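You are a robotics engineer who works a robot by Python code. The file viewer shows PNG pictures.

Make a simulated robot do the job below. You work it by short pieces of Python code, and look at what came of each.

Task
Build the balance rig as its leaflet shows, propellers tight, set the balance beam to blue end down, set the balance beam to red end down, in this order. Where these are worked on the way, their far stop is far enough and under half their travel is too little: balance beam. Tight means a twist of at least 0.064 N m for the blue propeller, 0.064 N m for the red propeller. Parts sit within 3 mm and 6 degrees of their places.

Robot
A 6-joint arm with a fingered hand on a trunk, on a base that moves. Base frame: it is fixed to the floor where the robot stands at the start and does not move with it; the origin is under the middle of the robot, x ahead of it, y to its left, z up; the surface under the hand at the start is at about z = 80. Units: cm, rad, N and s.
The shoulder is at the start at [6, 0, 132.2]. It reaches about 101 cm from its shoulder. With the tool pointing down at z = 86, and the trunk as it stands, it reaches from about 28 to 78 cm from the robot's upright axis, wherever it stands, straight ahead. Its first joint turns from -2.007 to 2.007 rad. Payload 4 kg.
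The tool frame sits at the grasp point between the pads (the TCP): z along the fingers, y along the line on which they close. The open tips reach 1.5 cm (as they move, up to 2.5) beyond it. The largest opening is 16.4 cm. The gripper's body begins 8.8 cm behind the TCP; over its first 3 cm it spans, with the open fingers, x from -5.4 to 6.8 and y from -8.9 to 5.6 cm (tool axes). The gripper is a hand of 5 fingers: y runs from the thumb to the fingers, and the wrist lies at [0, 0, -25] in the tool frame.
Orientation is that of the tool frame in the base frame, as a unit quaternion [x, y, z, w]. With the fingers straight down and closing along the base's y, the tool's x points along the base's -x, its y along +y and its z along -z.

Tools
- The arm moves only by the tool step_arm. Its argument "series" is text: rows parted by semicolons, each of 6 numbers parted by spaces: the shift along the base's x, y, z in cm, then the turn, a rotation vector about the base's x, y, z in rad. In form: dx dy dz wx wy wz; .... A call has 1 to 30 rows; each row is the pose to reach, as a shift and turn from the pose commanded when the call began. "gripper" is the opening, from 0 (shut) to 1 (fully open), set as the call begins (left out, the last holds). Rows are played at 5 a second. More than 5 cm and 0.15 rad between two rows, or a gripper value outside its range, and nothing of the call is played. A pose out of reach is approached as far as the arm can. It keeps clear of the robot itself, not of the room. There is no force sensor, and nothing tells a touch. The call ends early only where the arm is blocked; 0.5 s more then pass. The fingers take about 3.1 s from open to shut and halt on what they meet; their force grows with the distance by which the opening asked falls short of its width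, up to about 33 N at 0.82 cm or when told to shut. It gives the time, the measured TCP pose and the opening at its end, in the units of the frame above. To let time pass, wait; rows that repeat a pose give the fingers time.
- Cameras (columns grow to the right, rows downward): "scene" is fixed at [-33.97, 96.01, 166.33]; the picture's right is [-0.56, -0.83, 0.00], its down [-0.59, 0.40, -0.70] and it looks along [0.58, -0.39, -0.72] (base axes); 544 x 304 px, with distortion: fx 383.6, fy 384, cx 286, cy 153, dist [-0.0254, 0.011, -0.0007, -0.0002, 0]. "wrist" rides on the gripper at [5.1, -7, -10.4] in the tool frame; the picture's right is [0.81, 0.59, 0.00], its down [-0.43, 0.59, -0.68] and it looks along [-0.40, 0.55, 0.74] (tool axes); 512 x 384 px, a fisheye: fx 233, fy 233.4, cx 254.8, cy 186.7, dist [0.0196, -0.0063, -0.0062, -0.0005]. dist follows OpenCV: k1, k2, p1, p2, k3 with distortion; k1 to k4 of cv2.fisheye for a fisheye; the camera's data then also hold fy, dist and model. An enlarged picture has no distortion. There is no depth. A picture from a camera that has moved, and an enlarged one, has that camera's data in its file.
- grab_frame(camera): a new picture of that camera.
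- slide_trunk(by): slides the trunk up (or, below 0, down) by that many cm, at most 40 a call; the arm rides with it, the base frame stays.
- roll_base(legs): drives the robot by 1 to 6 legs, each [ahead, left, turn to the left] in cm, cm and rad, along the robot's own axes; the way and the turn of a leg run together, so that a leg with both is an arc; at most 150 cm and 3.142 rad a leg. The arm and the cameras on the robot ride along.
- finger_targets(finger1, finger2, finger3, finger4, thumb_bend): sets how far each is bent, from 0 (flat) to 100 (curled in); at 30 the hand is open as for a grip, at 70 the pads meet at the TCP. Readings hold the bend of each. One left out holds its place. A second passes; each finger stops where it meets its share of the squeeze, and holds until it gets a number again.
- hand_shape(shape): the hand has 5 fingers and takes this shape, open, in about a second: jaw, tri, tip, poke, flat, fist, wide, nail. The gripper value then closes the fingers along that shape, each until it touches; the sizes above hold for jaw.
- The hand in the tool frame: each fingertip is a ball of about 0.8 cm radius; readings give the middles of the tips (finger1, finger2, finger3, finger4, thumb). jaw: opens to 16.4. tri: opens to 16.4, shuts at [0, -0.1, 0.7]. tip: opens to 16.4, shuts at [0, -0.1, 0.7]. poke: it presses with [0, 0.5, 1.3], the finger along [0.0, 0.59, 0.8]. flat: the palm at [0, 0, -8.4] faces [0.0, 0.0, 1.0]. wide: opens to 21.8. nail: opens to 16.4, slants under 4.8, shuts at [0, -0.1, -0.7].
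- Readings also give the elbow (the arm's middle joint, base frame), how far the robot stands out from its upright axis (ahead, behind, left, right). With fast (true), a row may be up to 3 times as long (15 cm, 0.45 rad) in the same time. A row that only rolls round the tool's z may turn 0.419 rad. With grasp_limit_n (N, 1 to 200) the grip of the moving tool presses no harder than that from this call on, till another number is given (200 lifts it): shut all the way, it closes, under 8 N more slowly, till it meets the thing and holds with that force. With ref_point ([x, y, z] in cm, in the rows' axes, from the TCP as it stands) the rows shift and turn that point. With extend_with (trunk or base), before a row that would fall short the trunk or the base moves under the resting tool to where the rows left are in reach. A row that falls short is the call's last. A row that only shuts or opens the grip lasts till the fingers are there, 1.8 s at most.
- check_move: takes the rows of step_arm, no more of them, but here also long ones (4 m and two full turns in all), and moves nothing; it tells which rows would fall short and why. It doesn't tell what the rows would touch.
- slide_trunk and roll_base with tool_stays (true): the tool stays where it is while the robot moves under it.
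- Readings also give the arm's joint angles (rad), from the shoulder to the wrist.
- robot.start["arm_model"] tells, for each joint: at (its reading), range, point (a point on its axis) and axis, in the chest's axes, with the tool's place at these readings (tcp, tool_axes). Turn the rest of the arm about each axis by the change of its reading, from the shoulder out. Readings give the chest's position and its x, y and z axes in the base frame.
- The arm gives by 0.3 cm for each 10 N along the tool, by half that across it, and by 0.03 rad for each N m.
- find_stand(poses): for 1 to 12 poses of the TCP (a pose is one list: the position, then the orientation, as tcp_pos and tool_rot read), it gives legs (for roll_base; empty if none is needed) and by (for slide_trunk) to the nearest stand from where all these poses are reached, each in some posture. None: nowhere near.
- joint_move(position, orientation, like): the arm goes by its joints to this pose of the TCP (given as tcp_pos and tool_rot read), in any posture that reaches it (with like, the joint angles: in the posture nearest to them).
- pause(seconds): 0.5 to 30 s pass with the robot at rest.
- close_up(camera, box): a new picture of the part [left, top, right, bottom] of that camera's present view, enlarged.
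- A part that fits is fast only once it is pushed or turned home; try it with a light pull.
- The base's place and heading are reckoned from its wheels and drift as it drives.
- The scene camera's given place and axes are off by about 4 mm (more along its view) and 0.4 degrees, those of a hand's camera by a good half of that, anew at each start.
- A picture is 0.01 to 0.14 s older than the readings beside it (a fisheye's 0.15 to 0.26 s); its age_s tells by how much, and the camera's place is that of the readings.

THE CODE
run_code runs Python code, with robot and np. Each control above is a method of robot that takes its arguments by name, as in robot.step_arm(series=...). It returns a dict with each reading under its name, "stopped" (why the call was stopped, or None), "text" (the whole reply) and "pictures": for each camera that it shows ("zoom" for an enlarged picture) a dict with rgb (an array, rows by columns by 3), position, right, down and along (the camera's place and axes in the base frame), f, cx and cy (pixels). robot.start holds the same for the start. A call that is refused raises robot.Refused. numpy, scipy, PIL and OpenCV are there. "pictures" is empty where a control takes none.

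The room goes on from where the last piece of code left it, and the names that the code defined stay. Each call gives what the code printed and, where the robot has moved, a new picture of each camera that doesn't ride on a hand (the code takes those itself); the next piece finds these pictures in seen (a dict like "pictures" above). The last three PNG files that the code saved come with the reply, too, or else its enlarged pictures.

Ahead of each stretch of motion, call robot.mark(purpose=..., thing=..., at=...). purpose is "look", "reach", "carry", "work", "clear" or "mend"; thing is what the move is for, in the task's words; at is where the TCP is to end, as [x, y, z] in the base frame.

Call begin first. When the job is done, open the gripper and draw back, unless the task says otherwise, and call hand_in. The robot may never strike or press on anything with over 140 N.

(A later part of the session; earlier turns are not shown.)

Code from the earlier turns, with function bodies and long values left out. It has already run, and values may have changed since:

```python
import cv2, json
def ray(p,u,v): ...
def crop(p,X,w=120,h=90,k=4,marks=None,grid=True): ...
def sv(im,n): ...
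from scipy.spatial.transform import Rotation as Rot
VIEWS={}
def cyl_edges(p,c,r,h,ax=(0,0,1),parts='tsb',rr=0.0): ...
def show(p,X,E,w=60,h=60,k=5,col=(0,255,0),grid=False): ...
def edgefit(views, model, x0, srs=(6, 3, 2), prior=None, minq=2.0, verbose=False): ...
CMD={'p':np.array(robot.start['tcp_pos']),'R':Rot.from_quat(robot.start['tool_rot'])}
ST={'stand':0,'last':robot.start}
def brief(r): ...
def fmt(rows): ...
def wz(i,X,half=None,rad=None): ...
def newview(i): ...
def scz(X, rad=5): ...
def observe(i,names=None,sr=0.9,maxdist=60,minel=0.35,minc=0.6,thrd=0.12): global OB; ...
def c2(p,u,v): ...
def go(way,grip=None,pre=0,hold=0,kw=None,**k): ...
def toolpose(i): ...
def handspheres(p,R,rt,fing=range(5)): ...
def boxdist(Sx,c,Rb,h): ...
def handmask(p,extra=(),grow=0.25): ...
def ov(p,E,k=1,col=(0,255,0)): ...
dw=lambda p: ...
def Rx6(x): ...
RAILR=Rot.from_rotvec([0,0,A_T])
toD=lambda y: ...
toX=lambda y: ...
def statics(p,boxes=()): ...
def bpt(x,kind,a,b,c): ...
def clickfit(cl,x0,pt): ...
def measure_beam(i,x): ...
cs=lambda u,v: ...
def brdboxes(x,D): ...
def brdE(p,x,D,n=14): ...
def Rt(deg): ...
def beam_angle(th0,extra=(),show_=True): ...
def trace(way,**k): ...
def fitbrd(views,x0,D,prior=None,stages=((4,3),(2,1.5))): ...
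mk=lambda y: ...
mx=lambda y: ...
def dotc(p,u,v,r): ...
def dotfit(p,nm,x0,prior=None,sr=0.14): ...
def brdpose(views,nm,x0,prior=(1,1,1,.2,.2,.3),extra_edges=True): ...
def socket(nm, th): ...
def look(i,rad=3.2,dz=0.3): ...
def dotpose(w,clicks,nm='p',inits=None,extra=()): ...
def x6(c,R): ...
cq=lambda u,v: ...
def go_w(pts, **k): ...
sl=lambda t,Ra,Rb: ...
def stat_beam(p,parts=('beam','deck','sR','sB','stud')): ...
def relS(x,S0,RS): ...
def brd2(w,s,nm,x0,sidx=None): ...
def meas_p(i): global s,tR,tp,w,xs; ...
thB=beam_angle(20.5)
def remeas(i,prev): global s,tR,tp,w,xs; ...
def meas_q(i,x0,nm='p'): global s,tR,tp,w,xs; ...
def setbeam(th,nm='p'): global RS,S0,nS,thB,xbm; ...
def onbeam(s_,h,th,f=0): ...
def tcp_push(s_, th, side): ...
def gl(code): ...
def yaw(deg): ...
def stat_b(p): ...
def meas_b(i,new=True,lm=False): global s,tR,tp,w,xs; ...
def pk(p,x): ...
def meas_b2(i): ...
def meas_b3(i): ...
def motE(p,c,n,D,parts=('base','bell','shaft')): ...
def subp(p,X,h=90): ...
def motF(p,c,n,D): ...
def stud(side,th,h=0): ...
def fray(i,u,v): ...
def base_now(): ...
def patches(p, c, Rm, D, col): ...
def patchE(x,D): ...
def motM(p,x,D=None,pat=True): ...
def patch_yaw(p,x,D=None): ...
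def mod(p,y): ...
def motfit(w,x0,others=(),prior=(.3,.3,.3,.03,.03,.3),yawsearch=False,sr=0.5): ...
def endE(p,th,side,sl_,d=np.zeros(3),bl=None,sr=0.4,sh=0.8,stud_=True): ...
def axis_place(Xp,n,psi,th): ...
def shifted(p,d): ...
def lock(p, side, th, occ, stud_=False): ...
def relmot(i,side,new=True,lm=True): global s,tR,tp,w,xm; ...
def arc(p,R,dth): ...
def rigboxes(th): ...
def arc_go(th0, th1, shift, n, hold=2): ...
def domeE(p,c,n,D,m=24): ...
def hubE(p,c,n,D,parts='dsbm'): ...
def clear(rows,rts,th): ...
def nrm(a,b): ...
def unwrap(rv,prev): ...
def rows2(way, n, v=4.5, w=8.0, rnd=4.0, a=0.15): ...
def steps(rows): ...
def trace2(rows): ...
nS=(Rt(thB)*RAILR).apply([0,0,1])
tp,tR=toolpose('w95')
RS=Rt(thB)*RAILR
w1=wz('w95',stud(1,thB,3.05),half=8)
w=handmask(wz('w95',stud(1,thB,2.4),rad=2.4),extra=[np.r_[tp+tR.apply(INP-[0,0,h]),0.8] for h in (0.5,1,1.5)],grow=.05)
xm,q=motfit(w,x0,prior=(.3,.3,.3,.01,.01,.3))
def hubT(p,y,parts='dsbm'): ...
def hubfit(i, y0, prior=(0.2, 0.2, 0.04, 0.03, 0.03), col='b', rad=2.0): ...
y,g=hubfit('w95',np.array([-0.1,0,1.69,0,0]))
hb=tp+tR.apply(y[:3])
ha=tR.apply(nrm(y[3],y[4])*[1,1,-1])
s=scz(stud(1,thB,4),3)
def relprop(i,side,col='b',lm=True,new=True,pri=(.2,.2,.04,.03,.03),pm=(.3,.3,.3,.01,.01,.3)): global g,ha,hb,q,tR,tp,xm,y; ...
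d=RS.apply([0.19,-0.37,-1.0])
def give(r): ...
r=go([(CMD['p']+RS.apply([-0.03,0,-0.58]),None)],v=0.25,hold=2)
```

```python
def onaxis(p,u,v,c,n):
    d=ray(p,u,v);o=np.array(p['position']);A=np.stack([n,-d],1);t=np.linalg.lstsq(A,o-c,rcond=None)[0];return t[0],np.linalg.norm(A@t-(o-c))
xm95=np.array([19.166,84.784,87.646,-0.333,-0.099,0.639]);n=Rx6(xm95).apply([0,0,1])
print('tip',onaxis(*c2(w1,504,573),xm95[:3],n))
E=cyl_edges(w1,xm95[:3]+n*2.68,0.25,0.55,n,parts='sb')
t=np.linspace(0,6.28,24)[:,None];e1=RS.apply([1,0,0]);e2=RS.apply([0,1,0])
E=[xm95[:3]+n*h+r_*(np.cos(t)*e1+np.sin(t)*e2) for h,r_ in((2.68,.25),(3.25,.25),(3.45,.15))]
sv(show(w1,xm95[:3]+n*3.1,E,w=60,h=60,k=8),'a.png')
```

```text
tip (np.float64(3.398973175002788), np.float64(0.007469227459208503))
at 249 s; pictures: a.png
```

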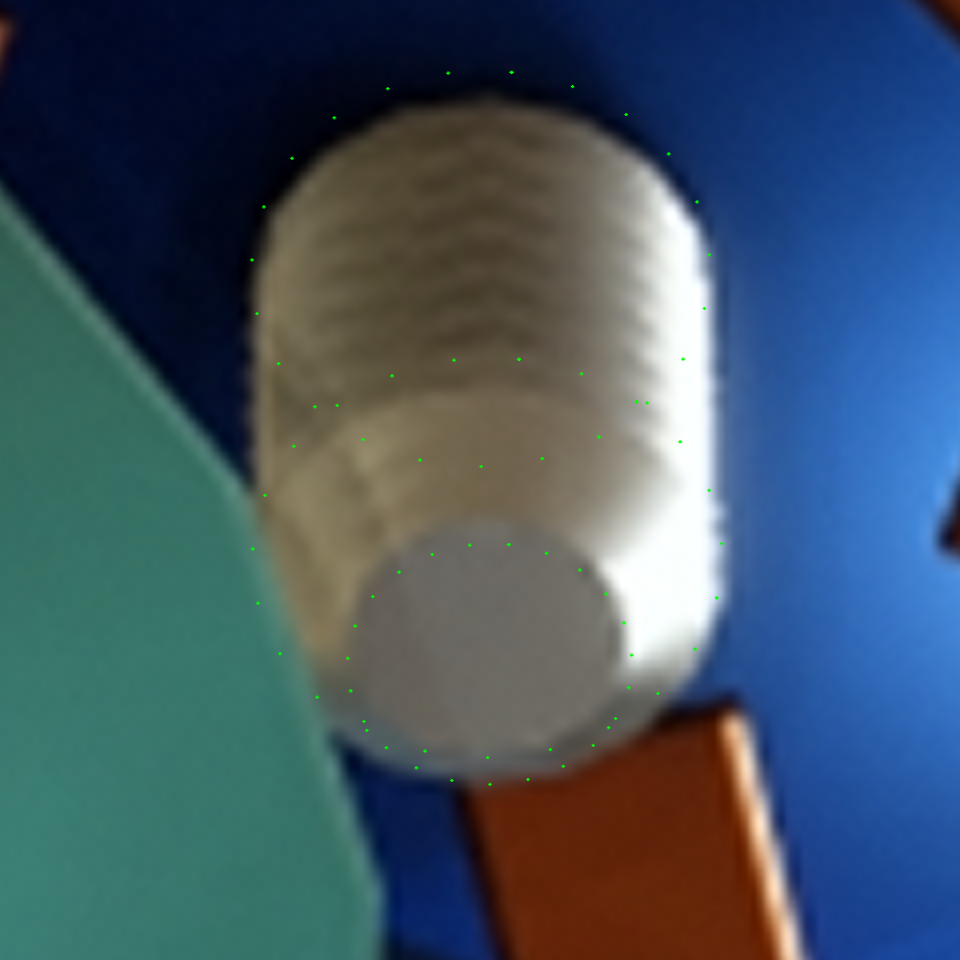

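```python
def screw(ang,feed,cen=None,w=0.33,hold=2,shift=(0,0),kw={},nmin=3):
    # clockwise (seen from above) about the hub's centre; feed goes down the axis
    cen=np.r_[y[:2] if cen is None else cen,0];n=max(nmin,int(np.ceil(abs(ang)/w*1.15)));t=np.arange(1,n+1)/n;a=0.13 if n>6 else 0.25
    s=np.where(t<a,t**2/(2*a),np.where(t>1-a,1-a-(1-t)**2/(2*a),t-a/2))/(1-a)
    R0=CMD['R'];z=R0.apply([0,0,1]);rows=[]
    for u in s:
        R_=Rot.from_rotvec(z*ang*u)*R0;rows.append(np.r_[R0.apply(cen)-R_.apply(cen)+z*feed*u+RS.apply([*shift,0])*u,z*ang*u])
    rows=np.array(rows+rows[-1:]*hold);c=robot.check_move(series=fmt(rows));assert c['text'].startswith('every row'),c['text']
    try: r=robot.step_arm(series=fmt(rows),**kw)
    except robot.Refused as e:
        print('refused',e);r=robot.step_arm(series=fmt(rows),fast=True,**kw)
    CMD['p']=CMD['p']+rows[-1,:3];CMD['R']=R_;brief(r);print('give',give(r),r['fingertips'])
    if r['stopped']: print(r['text'])
    return r
# clearance of the hand through a whole turn, with the hub fully down
rows=np.array([np.r_[-nS*0.6,-nS*a] for a in np.arange(0,6.3,0.3)])
print(min(min(boxdist(handspheres(CMD['p']+rw[:3],Rot.from_rotvec(rw[3:])*CMD['R'],9.6,(0,3)),*b) for b in rigboxes(thB)) for rw in rows))
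print([round(float(min(boxdist(handspheres(CMD['p']+rw[:3],Rot.from_rotvec(rw[3:])*CMD['R'],9.6,(0,3)),*b) for b in rigboxes(thB))),1) for rw in rows])
```

```text
1.345206192428078
[7.4, 6.1, 3.5, 1.6, 1.4, 3.0, 5.5, 7.2, 8.1, 6.7, 4.5, 2.3, 1.3, 2.3, 4.6, 6.6, 7.5, 7.8, 8.2, 7.7, 7.4]
at 249 s; pictures: none, as the robot has not moved
```

```python
robot.mark(purpose='work',thing='blue propeller',at=[float(a) for a in stud(1,thB,2.75+1.66)])
r=screw(np.pi,0.08,cen=[-0.14,-0.05])
xm_keep=xm.copy();y_keep=y.copy()
rel=relprop('w98',1)
sv(cv2.resize(VIEWS['w98']['rgb'],None,fx=2,fy=2,interpolation=cv2.INTER_CUBIC),'b.png')
```

```text
t 252.1 tcp [18.84, 86.16, 92.17] err [-0.017 -0.135  0.029] [ 7.39  -0.207  2.541] open 1.11 stopped None
  q [-1.285, 1.22, 0.0, 1.1, -0.206, 1.11, 0.353] bend [21.0, 69.0, 68.0, 17.0, 68.0] chest [-8.63, 30.29, 132.24]
give [-0.055 -0.127 -0.015] [[9.6, -3.05, 0.32], [0.69, 0.88, 0.58], [-0.78, 0.97, 0.58], [-10.04, -3.19, -0.07], [0.0, -1.3, 0.58]]
pnp w98 [-0.033 -0.098 -0.034] [ 1.038 -6.11   0.51 ] {'oh2': 0.4, 'footLF': 0.01, 'railL': 0.01, 'footRF': 0.04, 'jsL': 0.02}
pnp w98 [ 0.07  -0.066 -0.036] [-0.381 -1.471  0.662] {'footLF': 0.01, 'railL': 0.01, 'footRF': 0.01, 'jsL': 0.01}
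fit [-0.073 -0.105  1.641 -0.006  0.04 ] rms 0.35
fit [19.26  84.768 87.529 -0.332 -0.091  0.56 ] rms 0.4
motor rel [-0.013 -0.015 -0.144] yaw 32.1 | hub vs motor [0.014 0.01  3.112] axis [0.029 0.019 0.999]
at 252 s; pictures: scene, a.png, b.png
```

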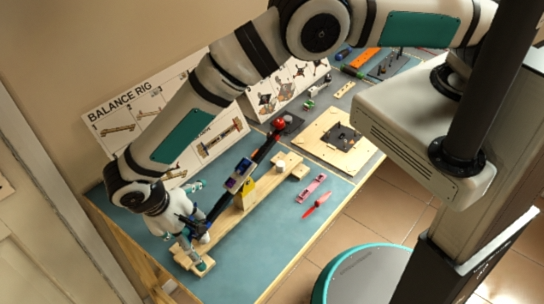

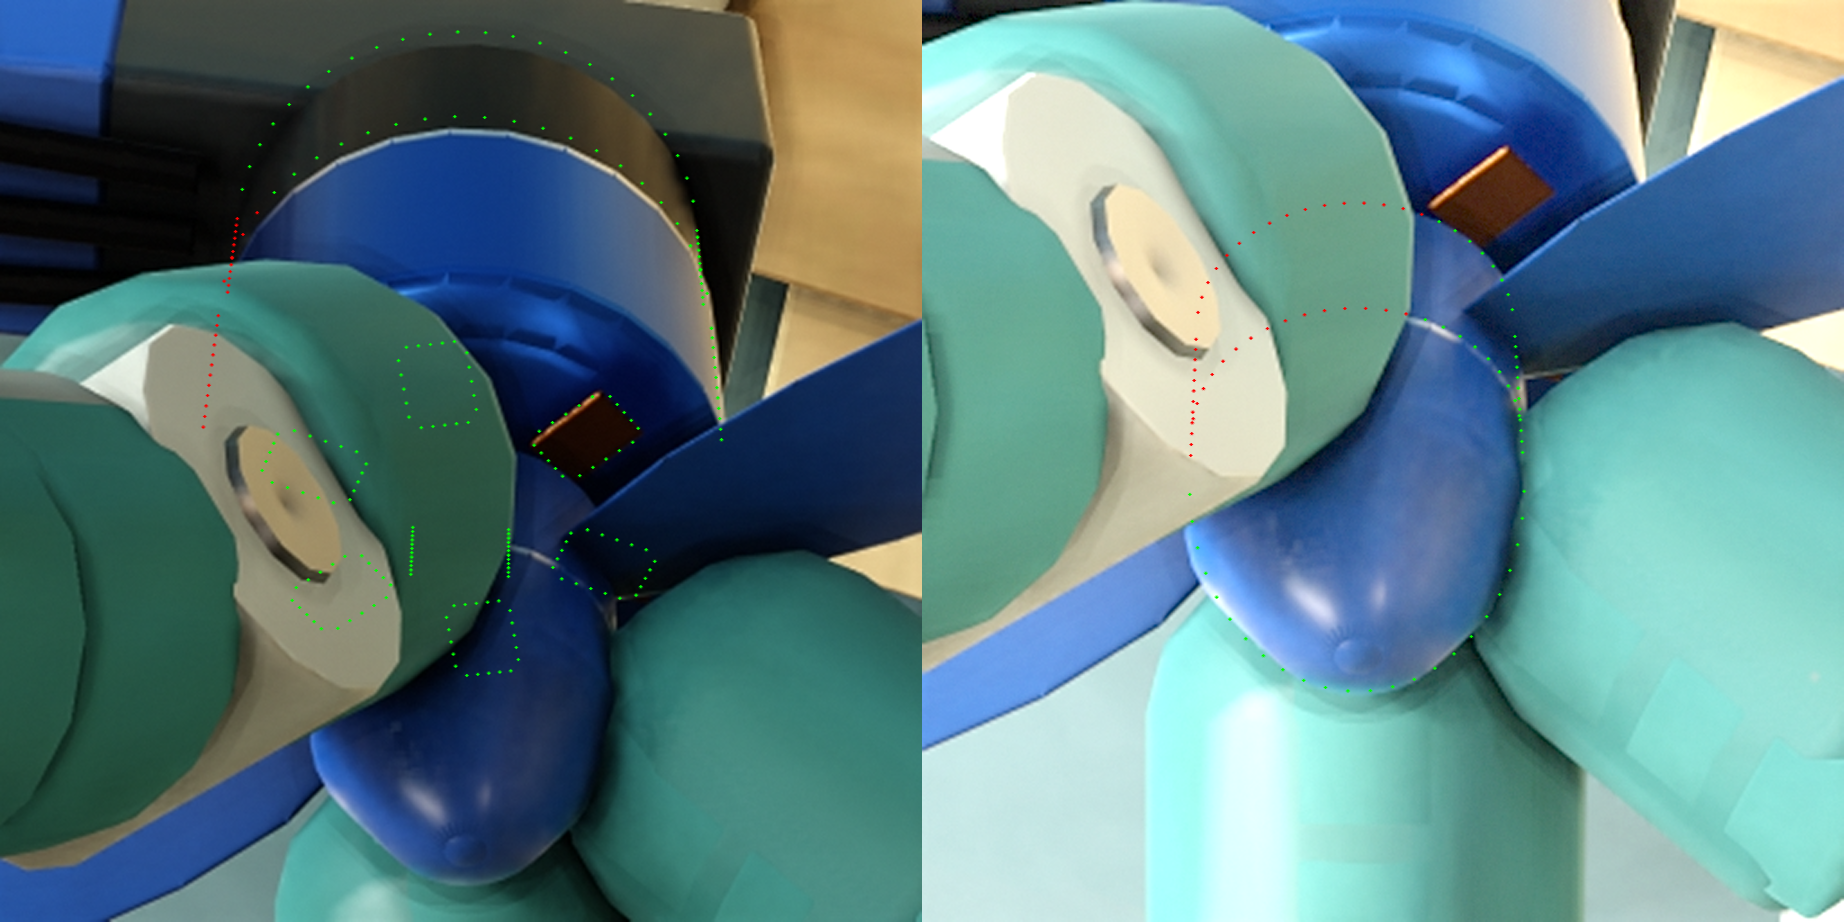

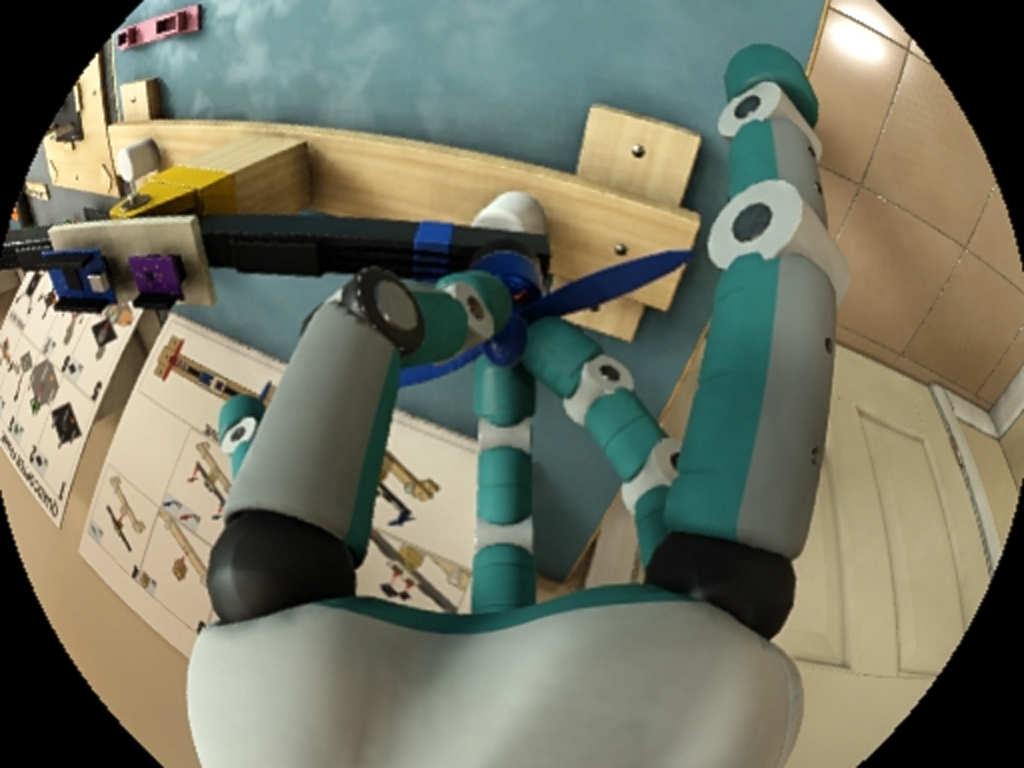

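```python
def motfit2(w,x0,prior=(.3,.3,.3,.01,.01,.01)):
    im=w['rgb'].astype(float);teal=(im[...,1]>im[...,0]*1.25+5)&(im[...,1]>im[...,2]*0.9)&(im[...,1]>45)
    q=dict(w);q['mask']=w['mask']&~(cv2.dilate(teal.astype(np.uint8),np.ones((7,7),np.uint8))>0)
    return edgefit([q],lambda p,x:motM(p,x),x0,srs=(3,2,1.2,1),prior=prior,verbose=True),q
def bladesph(hb,ha,R,ang):
    o=[]
    for sgn in(1,-1):
        for r_ in np.arange(0.9,3,0.3):
            o.append(np.r_[hb+ha*0.45+sgn*r_*R.apply([np.cos(ang),np.sin(ang),0]),0.42+0.12*r_])
    return o
YAWB=0.645
def relprop(i,side,col='b',lm=True,new=True,pri=(.2,.2,.04,.02,.02),pm=(.2,.2,.2,.008,.008,.02),x0=None,ba=0.0):
    global tp,tR,xm,y,hb,ha,g,q
    ST['wv']=i
    if new: newview(i)
    if lm: observe(i)
    tp,tR=toolpose(i);S_=stud(side,thB);RS=Rt(thB)*RAILR
    y,g=hubfit(i,y,prior=pri,col=col);hb=tp+tR.apply(y[:3]);ha=tR.apply(nrm(y[3],y[4])*[1,1,-1])
    w=handmask(wz(i,stud(side,thB,2.2),rad=2.4),extra=[np.r_[hb+ha*h,0.8] for h in (0.35,0.7,1,1.5)]+bladesph(hb,ha,tR,ba),grow=.03)
    xm,q=motfit2(w,XM0 if x0 is None else x0,prior=pm)
    rel=RS.inv().apply(hb-xm[:3]);print('motor rel',RS.inv().apply(xm[:3]-S_),'yaw',np.degrees(xm[5]).round(1),'| hub vs motor',rel,'axis',RS.inv().apply(ha))
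    sv(np.hstack([ov(q,motM(q,xm),1.8),ov(g,hubT(g,y),1.8)]),'a.png');return rel
XM0=np.array([19.177,84.807,87.653,-0.333,-0.097,0.64])
rel=relprop('w98',1,new=False,lm=False)
print(RS.inv().apply(np.array(ST['last']['tcp_pos'])-VIEWS['w97']['tcp']))
```

```text
fit [-0.064 -0.093  1.642 -0.012  0.035] rms 0.34
fit [19.273 84.827 87.623 -0.333 -0.102  0.645] rms 0.19
motor rel [ 0.017  0.003 -0.037] yaw 37.0 | hub vs motor [-0.013  0.006  3.003] axis [0.029 0.011 1.   ]
[-0.213  0.163 -0.079]
at 252 s; pictures: a.png
```

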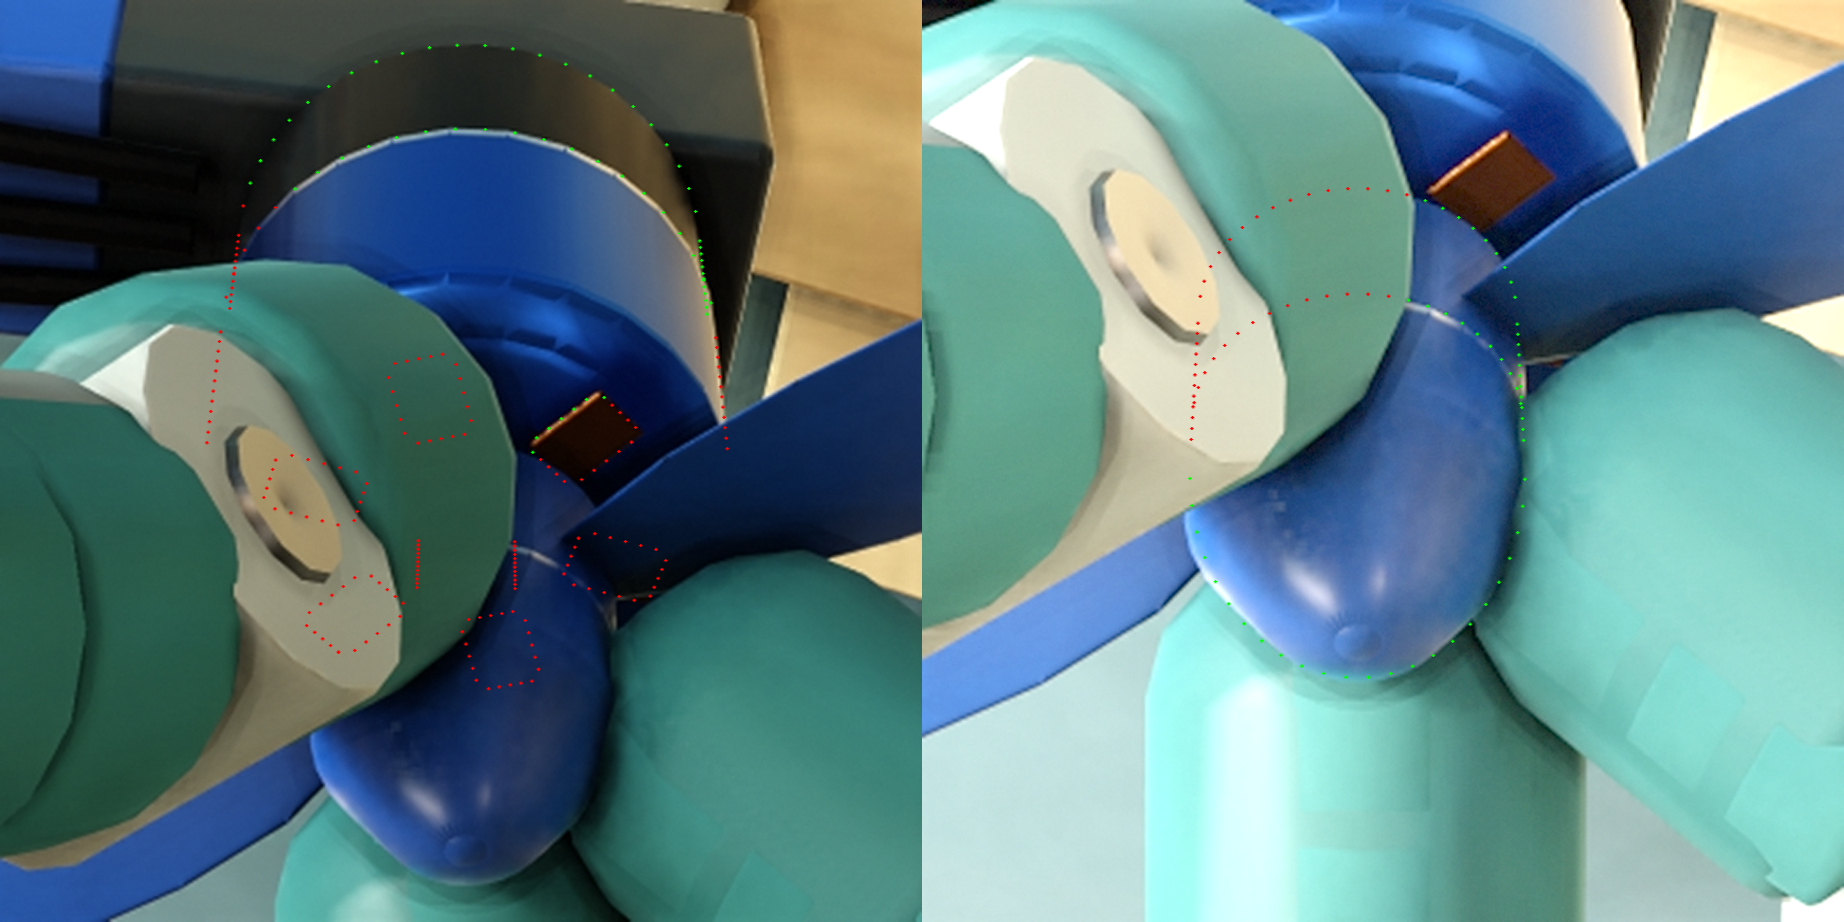

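```python
s=scz(stud(1,thB,3),3)
a=show(s,stud(1,thB,3),motM(s,xm,pat=False)+hubT(s,y),w=70,h=70,k=6)
b=crop(s,stud(1,thB,3),w=70,h=70,k=6,grid=False)
sv(np.hstack([a,b]),'a.png')
print(ST['last']['text'])
```

```text
time: 252.1
tcp_pos: [18.84, 86.16, 92.17]
tool_rot: [0.254, 0.952, -0.143, 0.09]
opening: 1.11
shape: tri
bend: [21.0, 69.0, 68.0, 17.0, 68.0]
fingertips: [[9.6, -3.05, 0.32], [0.69, 0.88, 0.58], [-0.78, 0.97, 0.58], [-10.04, -3.19, -0.07], [0.0, -1.3, 0.58]]
joint angles: [-1.285, 1.22, 0.0, 1.1, -0.206, 1.11, 0.353]
elbow: [7.41, 63.02, 140.83]
joints allow a turn about the tool's z of: [2.618, -3.316]
trunk travel left (down, up): [-85.0, 14.0]
robot x, y, heading: [-8.61, 29.85, -0.005]
stands out: [35.6, 34.2, 69.8, 31.7]
chest position: [-8.63, 30.29, 132.24]
chest axes: [[1.0, -0.0009, -0.0003], [0.0009, 1.0, -0.0033], [0.0003, 0.0033, 1.0]]
at 252 s; pictures: a.png
```

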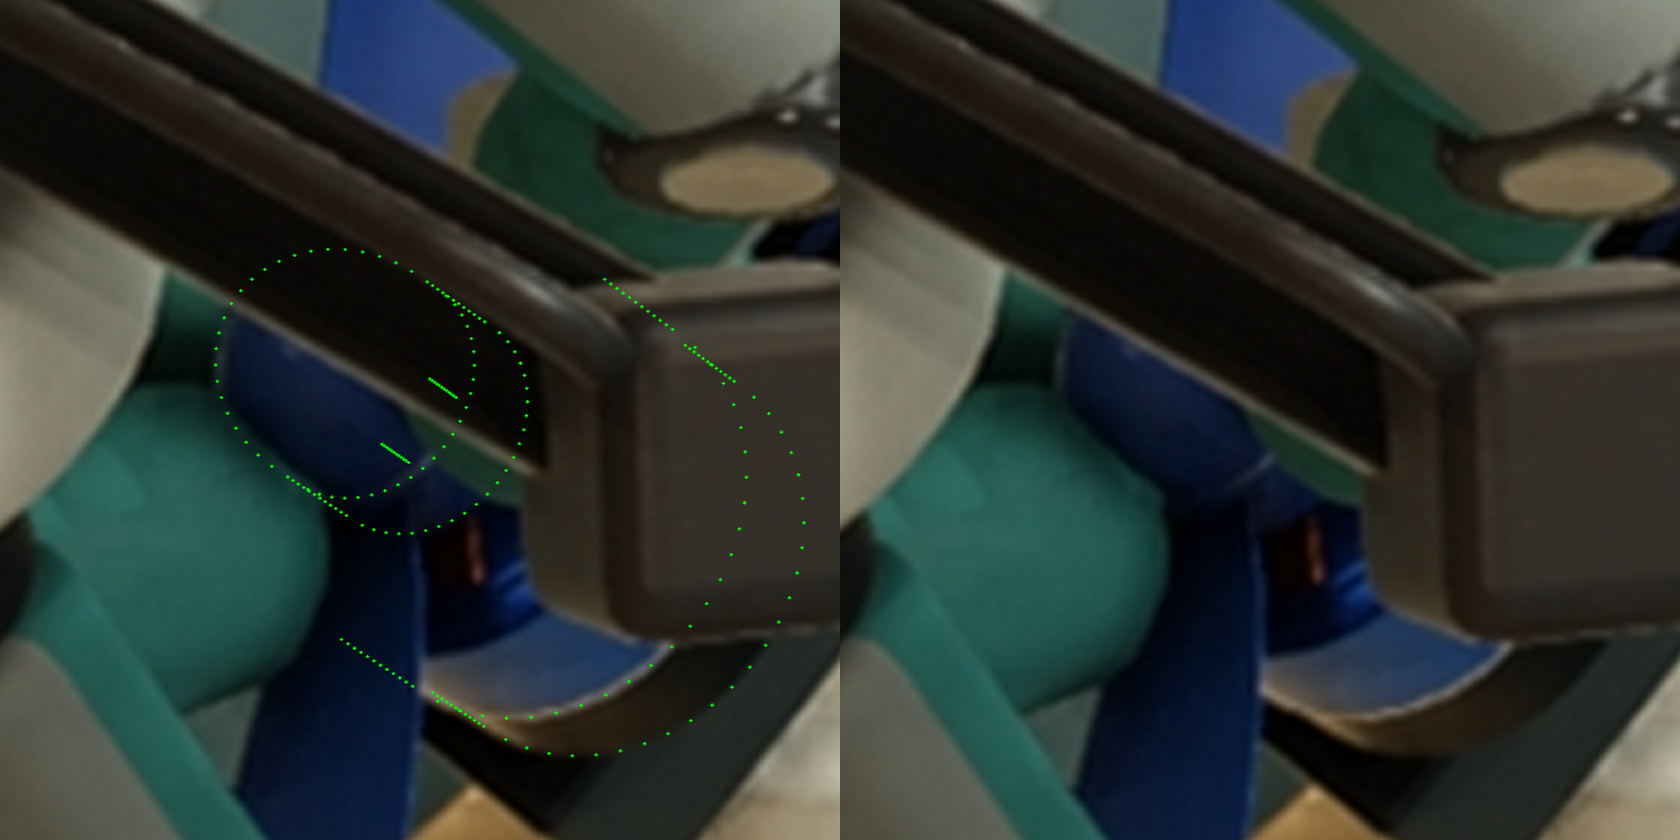

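```python
def bladeang(i,hb,ha,col='b',side=1):
    # azimuth (tool axes) of the blade tip that the hand camera sees
    w=wz(i,hb+ha*0.45+tR.apply([5.6,0,0]),rad=2.2);im=w['rgb'].astype(float)
    m=(im[...,2]>im[...,1]*1.35+6)&(im[...,2]>im[...,0]*1.5) if col=='b' else (im[...,0]>im[...,1]*1.9+10)&(im[...,0]>im[...,2]*1.7)
    v,u=np.nonzero(cv2.erode(m.astype(np.uint8),np.ones((3,3),np.uint8)))
    d=np.stack([(u-w['cx'])/w['f'],(v-w['cy'])/w['f'],np.ones(len(u))],-1)@np.stack([w['right'],w['down'],w['along']]);o=np.array(w['position'])
    c=hb+ha*0.43;X=o+d*(((c-o)@ha)/(d@ha))[:,None];L=tR.inv().apply(X-c);rr=np.hypot(L[:,0],L[:,1]);k=(rr>5.2)&(rr<6.7)
    return np.degrees(np.median(np.arctan2(L[k,1],L[k,0]))),k.sum(),w
a0=bladeang('w98',hb,ha);print('blade',a0[:2])
r=screw(np.pi/2,0.1,cen=[-0.08,-0.08])
rel=relprop('w99',1);a1=bladeang('w99',hb,ha);print('blade',a1[:2])
print(RS.inv().apply(np.array(ST['last']['tcp_pos'])-VIEWS['w97']['tcp']))
sv(cv2.resize(VIEWS['w99']['rgb'],None,fx=2,fy=2,interpolation=cv2.INTER_CUBIC),'b.png')
```

```text
blade (np.float64(8.92020531715541), np.int64(6026))
t 253.8 tcp [18.92, 86.25, 92.12] err [-0.083  0.061  0.034] [-0.152 -8.435  0.563] open 1.11 stopped None
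  q [-1.285, 1.223, 0.0, 1.094, -0.215, 1.121, 1.93] bend [21.0, 69.0, 68.0, 17.0, 67.0] chest [-8.64, 30.35, 132.24]
give [-0.062  0.066  0.06 ] [[9.6, -3.05, 0.32], [0.73, 0.87, 0.55], [-0.78, 0.97, 0.58], [-10.04, -3.19, -0.07], [0.0, -1.3, 0.58]]
pnp w99 [-0.108 -0.095 -0.034] [-2.035  3.424  0.768] {'footLF': 0.01, 'railL': 0.02, 'footLB': 0.01}
fit [-0.063 -0.105  1.635 -0.016  0.036] rms 0.33
fit [19.247 84.722 87.638 -0.336 -0.097  0.638] rms 0.09
motor rel [-0.038 -0.089 -0.055] yaw 36.5 | hub vs motor [-0.005  0.047  3.04 ] axis [ 0.01  -0.035  0.999]
blade (np.float64(8.847704813817845), np.int64(6155))
[-0.11   0.24  -0.105]
at 254 s; pictures: scene, a.png, b.png
```

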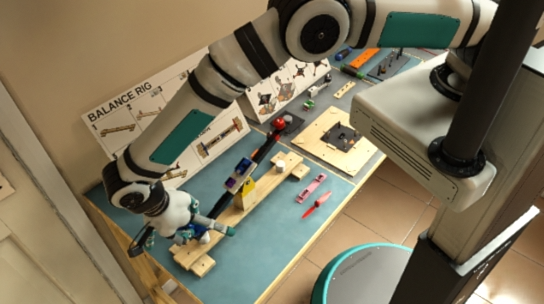

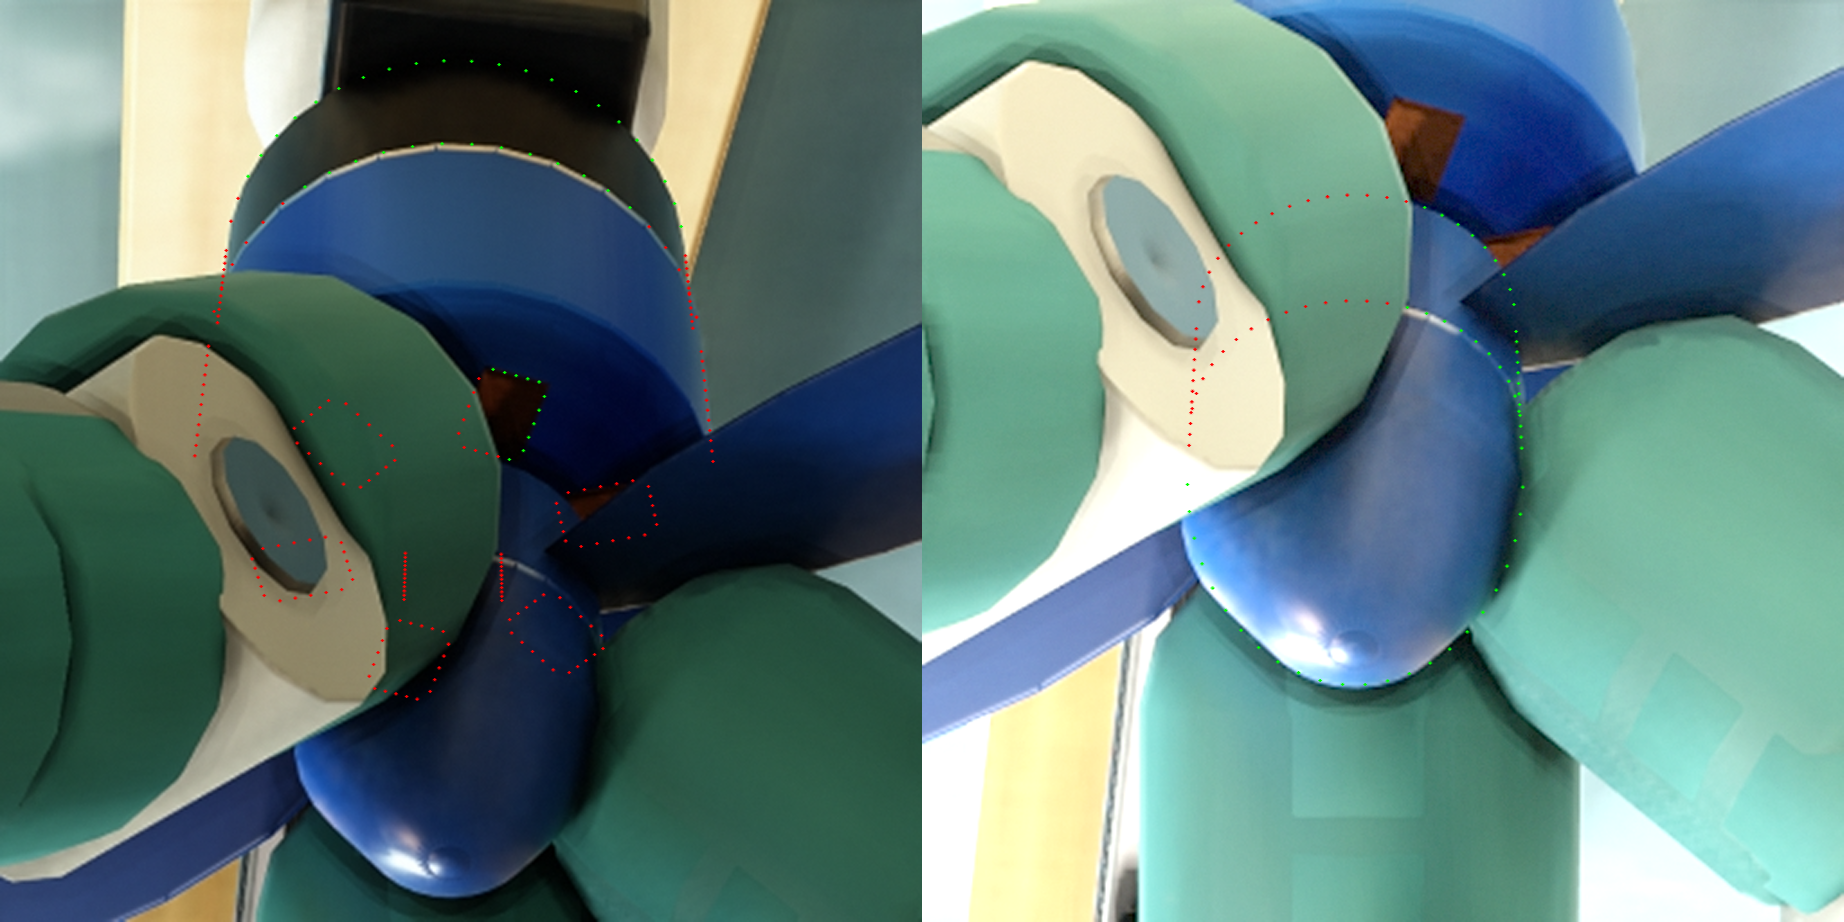

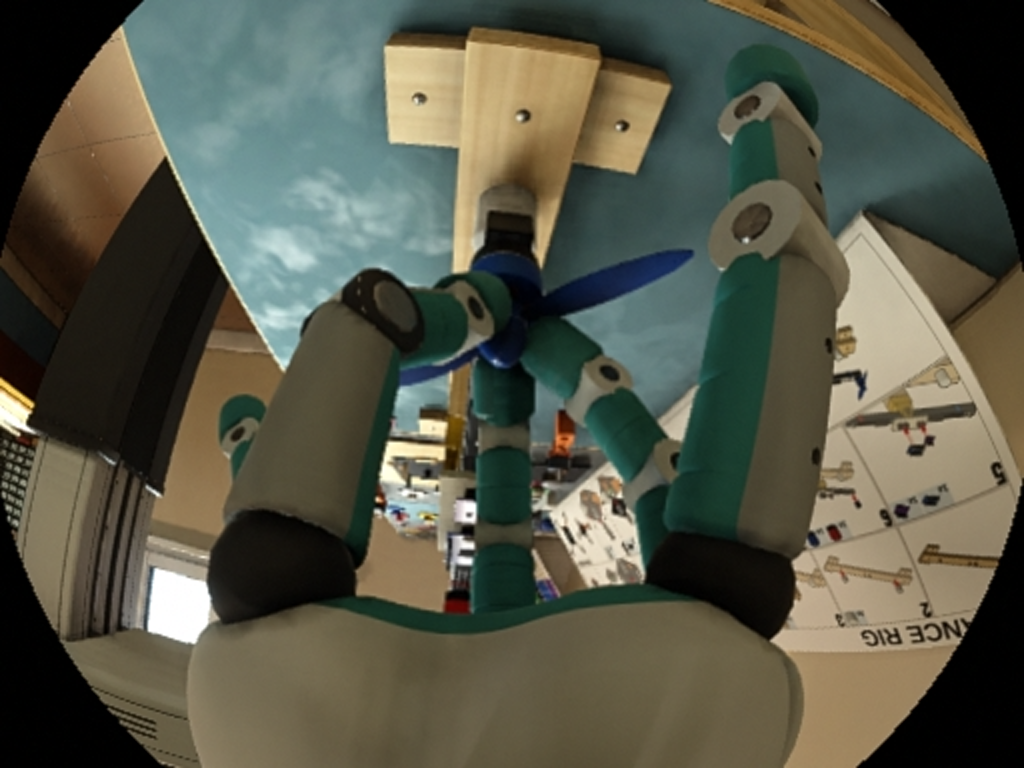

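```python
def hcorr(rel):
    c=RS.inv().apply(np.array(q['position'])-hb);u=c[:2]/np.linalg.norm(c[:2]);return rel[2]-(rel[:2]@u)*c[2]/np.linalg.norm(c[:2])
print('h on axis',hcorr(rel))
r=screw(1.0,0.0,cen=[-0.06,-0.09])
rel=relprop('w100',1);a1=bladeang('w100',hb,ha);print('blade',a1[:2],'h on axis',hcorr(rel))
print(RS.inv().apply(np.array(ST['last']['tcp_pos'])-VIEWS['w97']['tcp']))
s100=scz(stud(1,thB,2),4)
sv(crop(s100,stud(1,thB,2),w=90,h=90,k=5,grid=False),'b.png')
```

```text
h on axis 2.974878474379926
t 255.2 tcp [18.9, 86.08, 92.18] err [-0.058 -0.019  0.067] [-7.356 -6.79   0.31 ] open 1.11 stopped None
  q [-1.286, 1.225, 0.0, 1.093, -0.216, 1.127, 2.932] bend [21.0, 69.0, 68.0, 17.0, 67.0] chest [-8.61, 30.36, 132.24]
give [-0.061 -0.024  0.063] [[9.6, -3.05, 0.32], [0.73, 0.87, 0.55], [-0.78, 0.97, 0.58], [-10.04, -3.19, -0.07], [0.0, -1.3, 0.58]]
pnp w100 [-0.065 -0.066 -0.016] [-1.658  2.149 -0.257] {'railL': 0.01, 'footLB': 0.01}
fit [-0.052 -0.107  1.63  -0.02   0.038] rms 0.33
fit [19.169 84.755 87.759 -0.334 -0.097  0.643] rms 0.16
motor rel [-0.104 -0.08   0.077] yaw 36.8 | hub vs motor [0.025 0.03  3.008] axis [-0.033 -0.025  0.999]
blade (np.float64(6.956783904138699), np.int64(47)) h on axis 2.955769987978278
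[-0.178  0.071 -0.102]
at 255 s; pictures: scene, a.png, b.png
```

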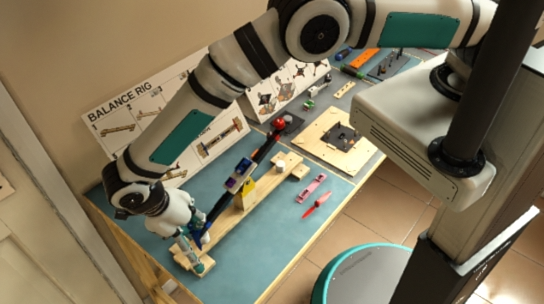

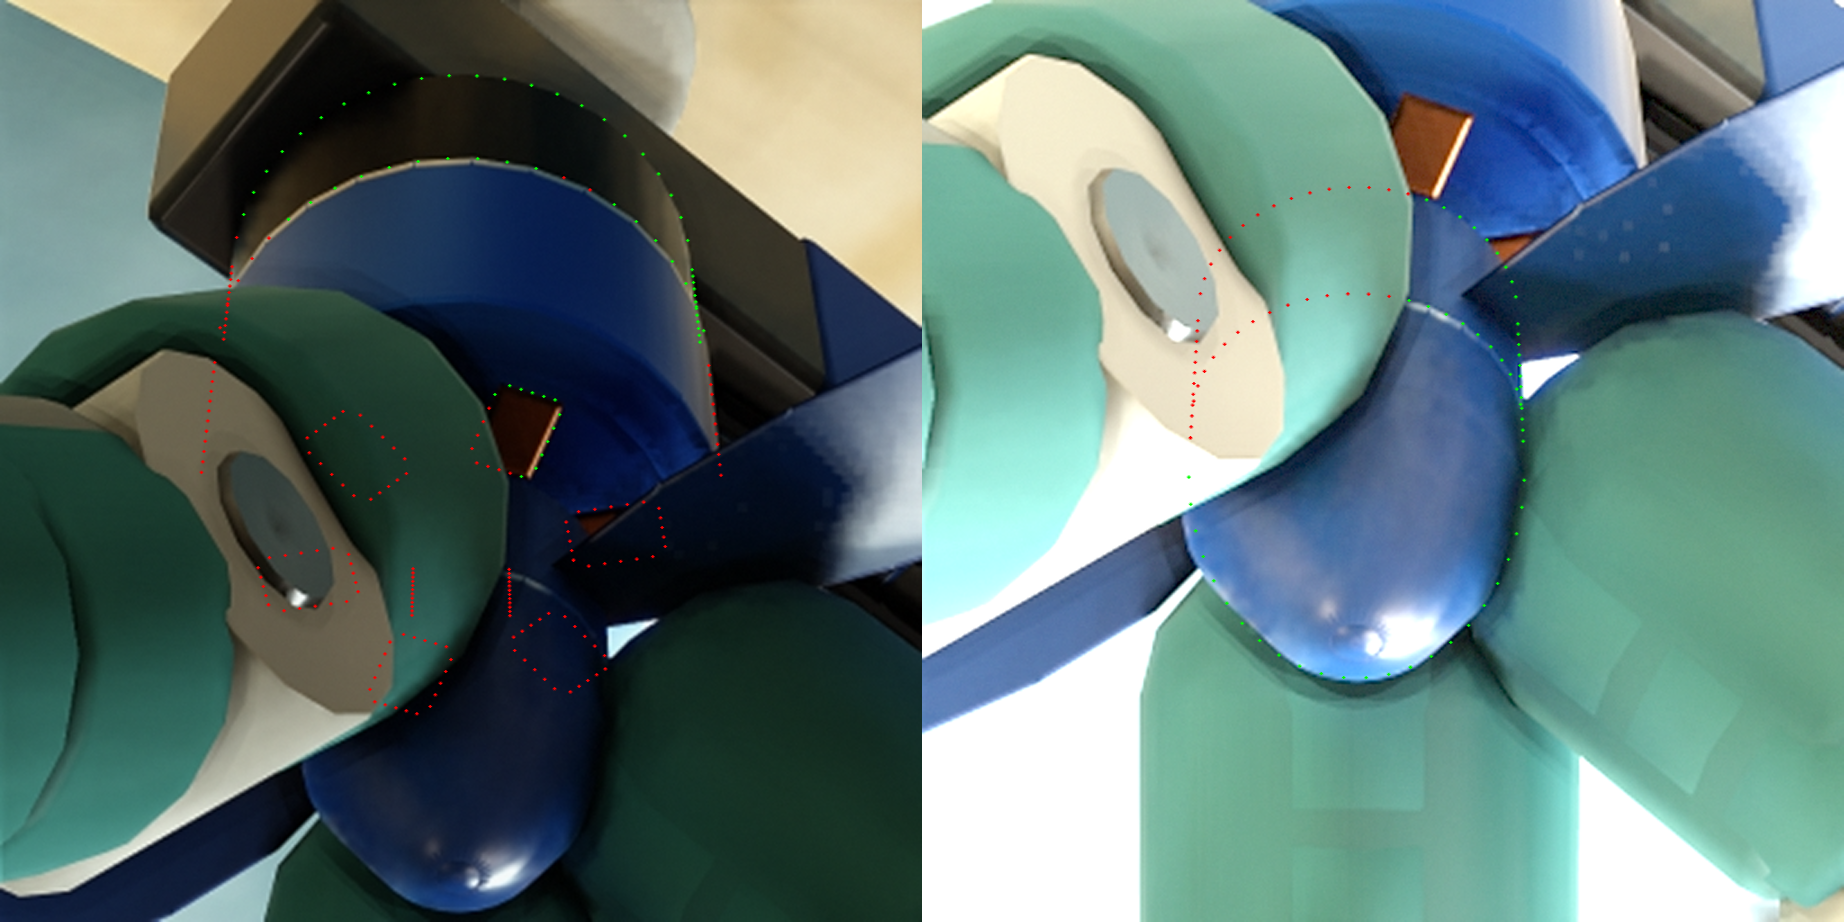

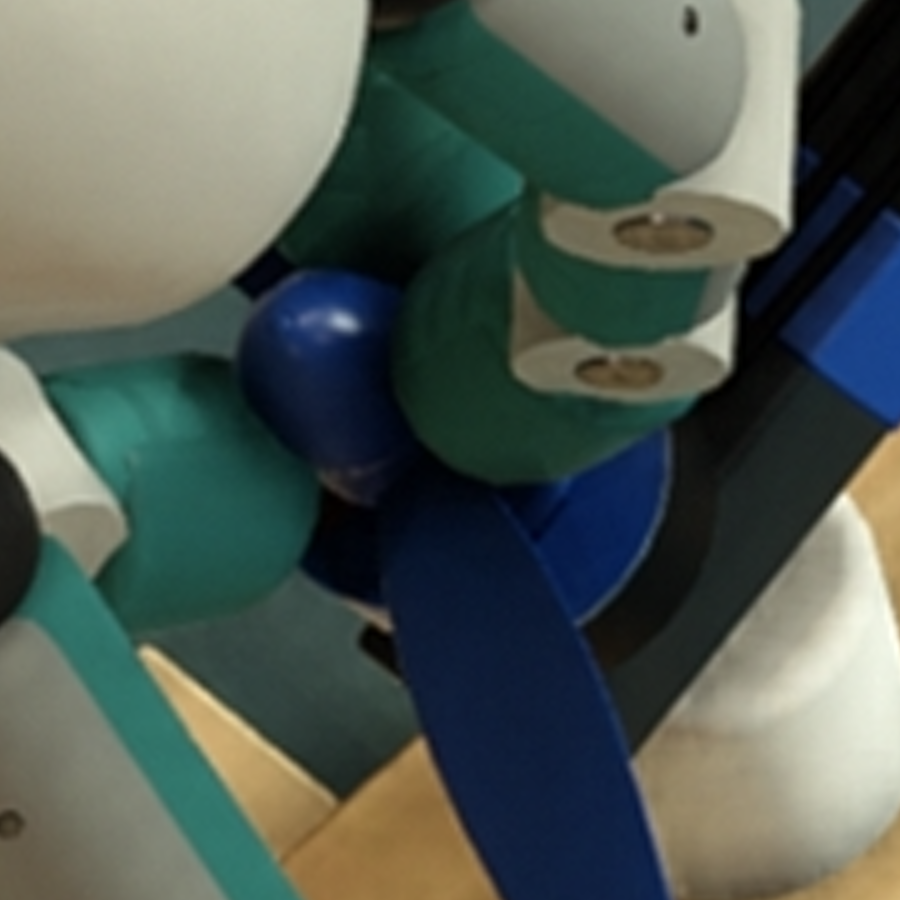

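```python
r=go([(CMD['p']+RS.apply([0,0,0.55]),None)],v=0.3,hold=2);print(give(r))
XMt=XM0.copy();XMt[:3]+=nS*0.2
rel=relprop('w101',1,x0=XMt,pm=(.3,.3,.3,.015,.015,.02));print('h on axis',hcorr(rel))
s101=scz(stud(1,thB,2),4)
sv(np.hstack([crop(s100,stud(1,thB,2),w=90,h=90,k=5,grid=False),crop(s101,stud(1,thB,2),w=90,h=90,k=5,grid=False)]),'b.png')
```

```text
t 256.5 tcp [18.92, 86.14, 92.62] err [ 0.015 -0.138 -0.01 ] [-9.371 -4.866 -0.114] open 1.11 stopped None
  q [-1.286, 1.222, 0.0, 1.084, -0.211, 1.141, 2.93] bend [21.0, 69.0, 68.0, 17.0, 67.0] chest [-8.61, 30.3, 132.24]
[-0.025 -0.125 -0.056]
pnp w101 [-0.042 -0.059  0.063] [-2.266  1.99   0.872] {'railL': 0.01, 'footLB': 0.01}
fit [-0.055 -0.066  1.622 -0.021  0.043] rms 0.36
fit [19.251 84.922 87.745 -0.325 -0.086  0.641] rms 0.24
motor rel [0.023 0.053 0.11 ] yaw 36.7 | hub vs motor [-0.09  -0.262  3.395] axis [-0.029 -0.028  0.999]
h on axis 3.7148283407498655
at 256 s; pictures: scene, a.png, b.png
```

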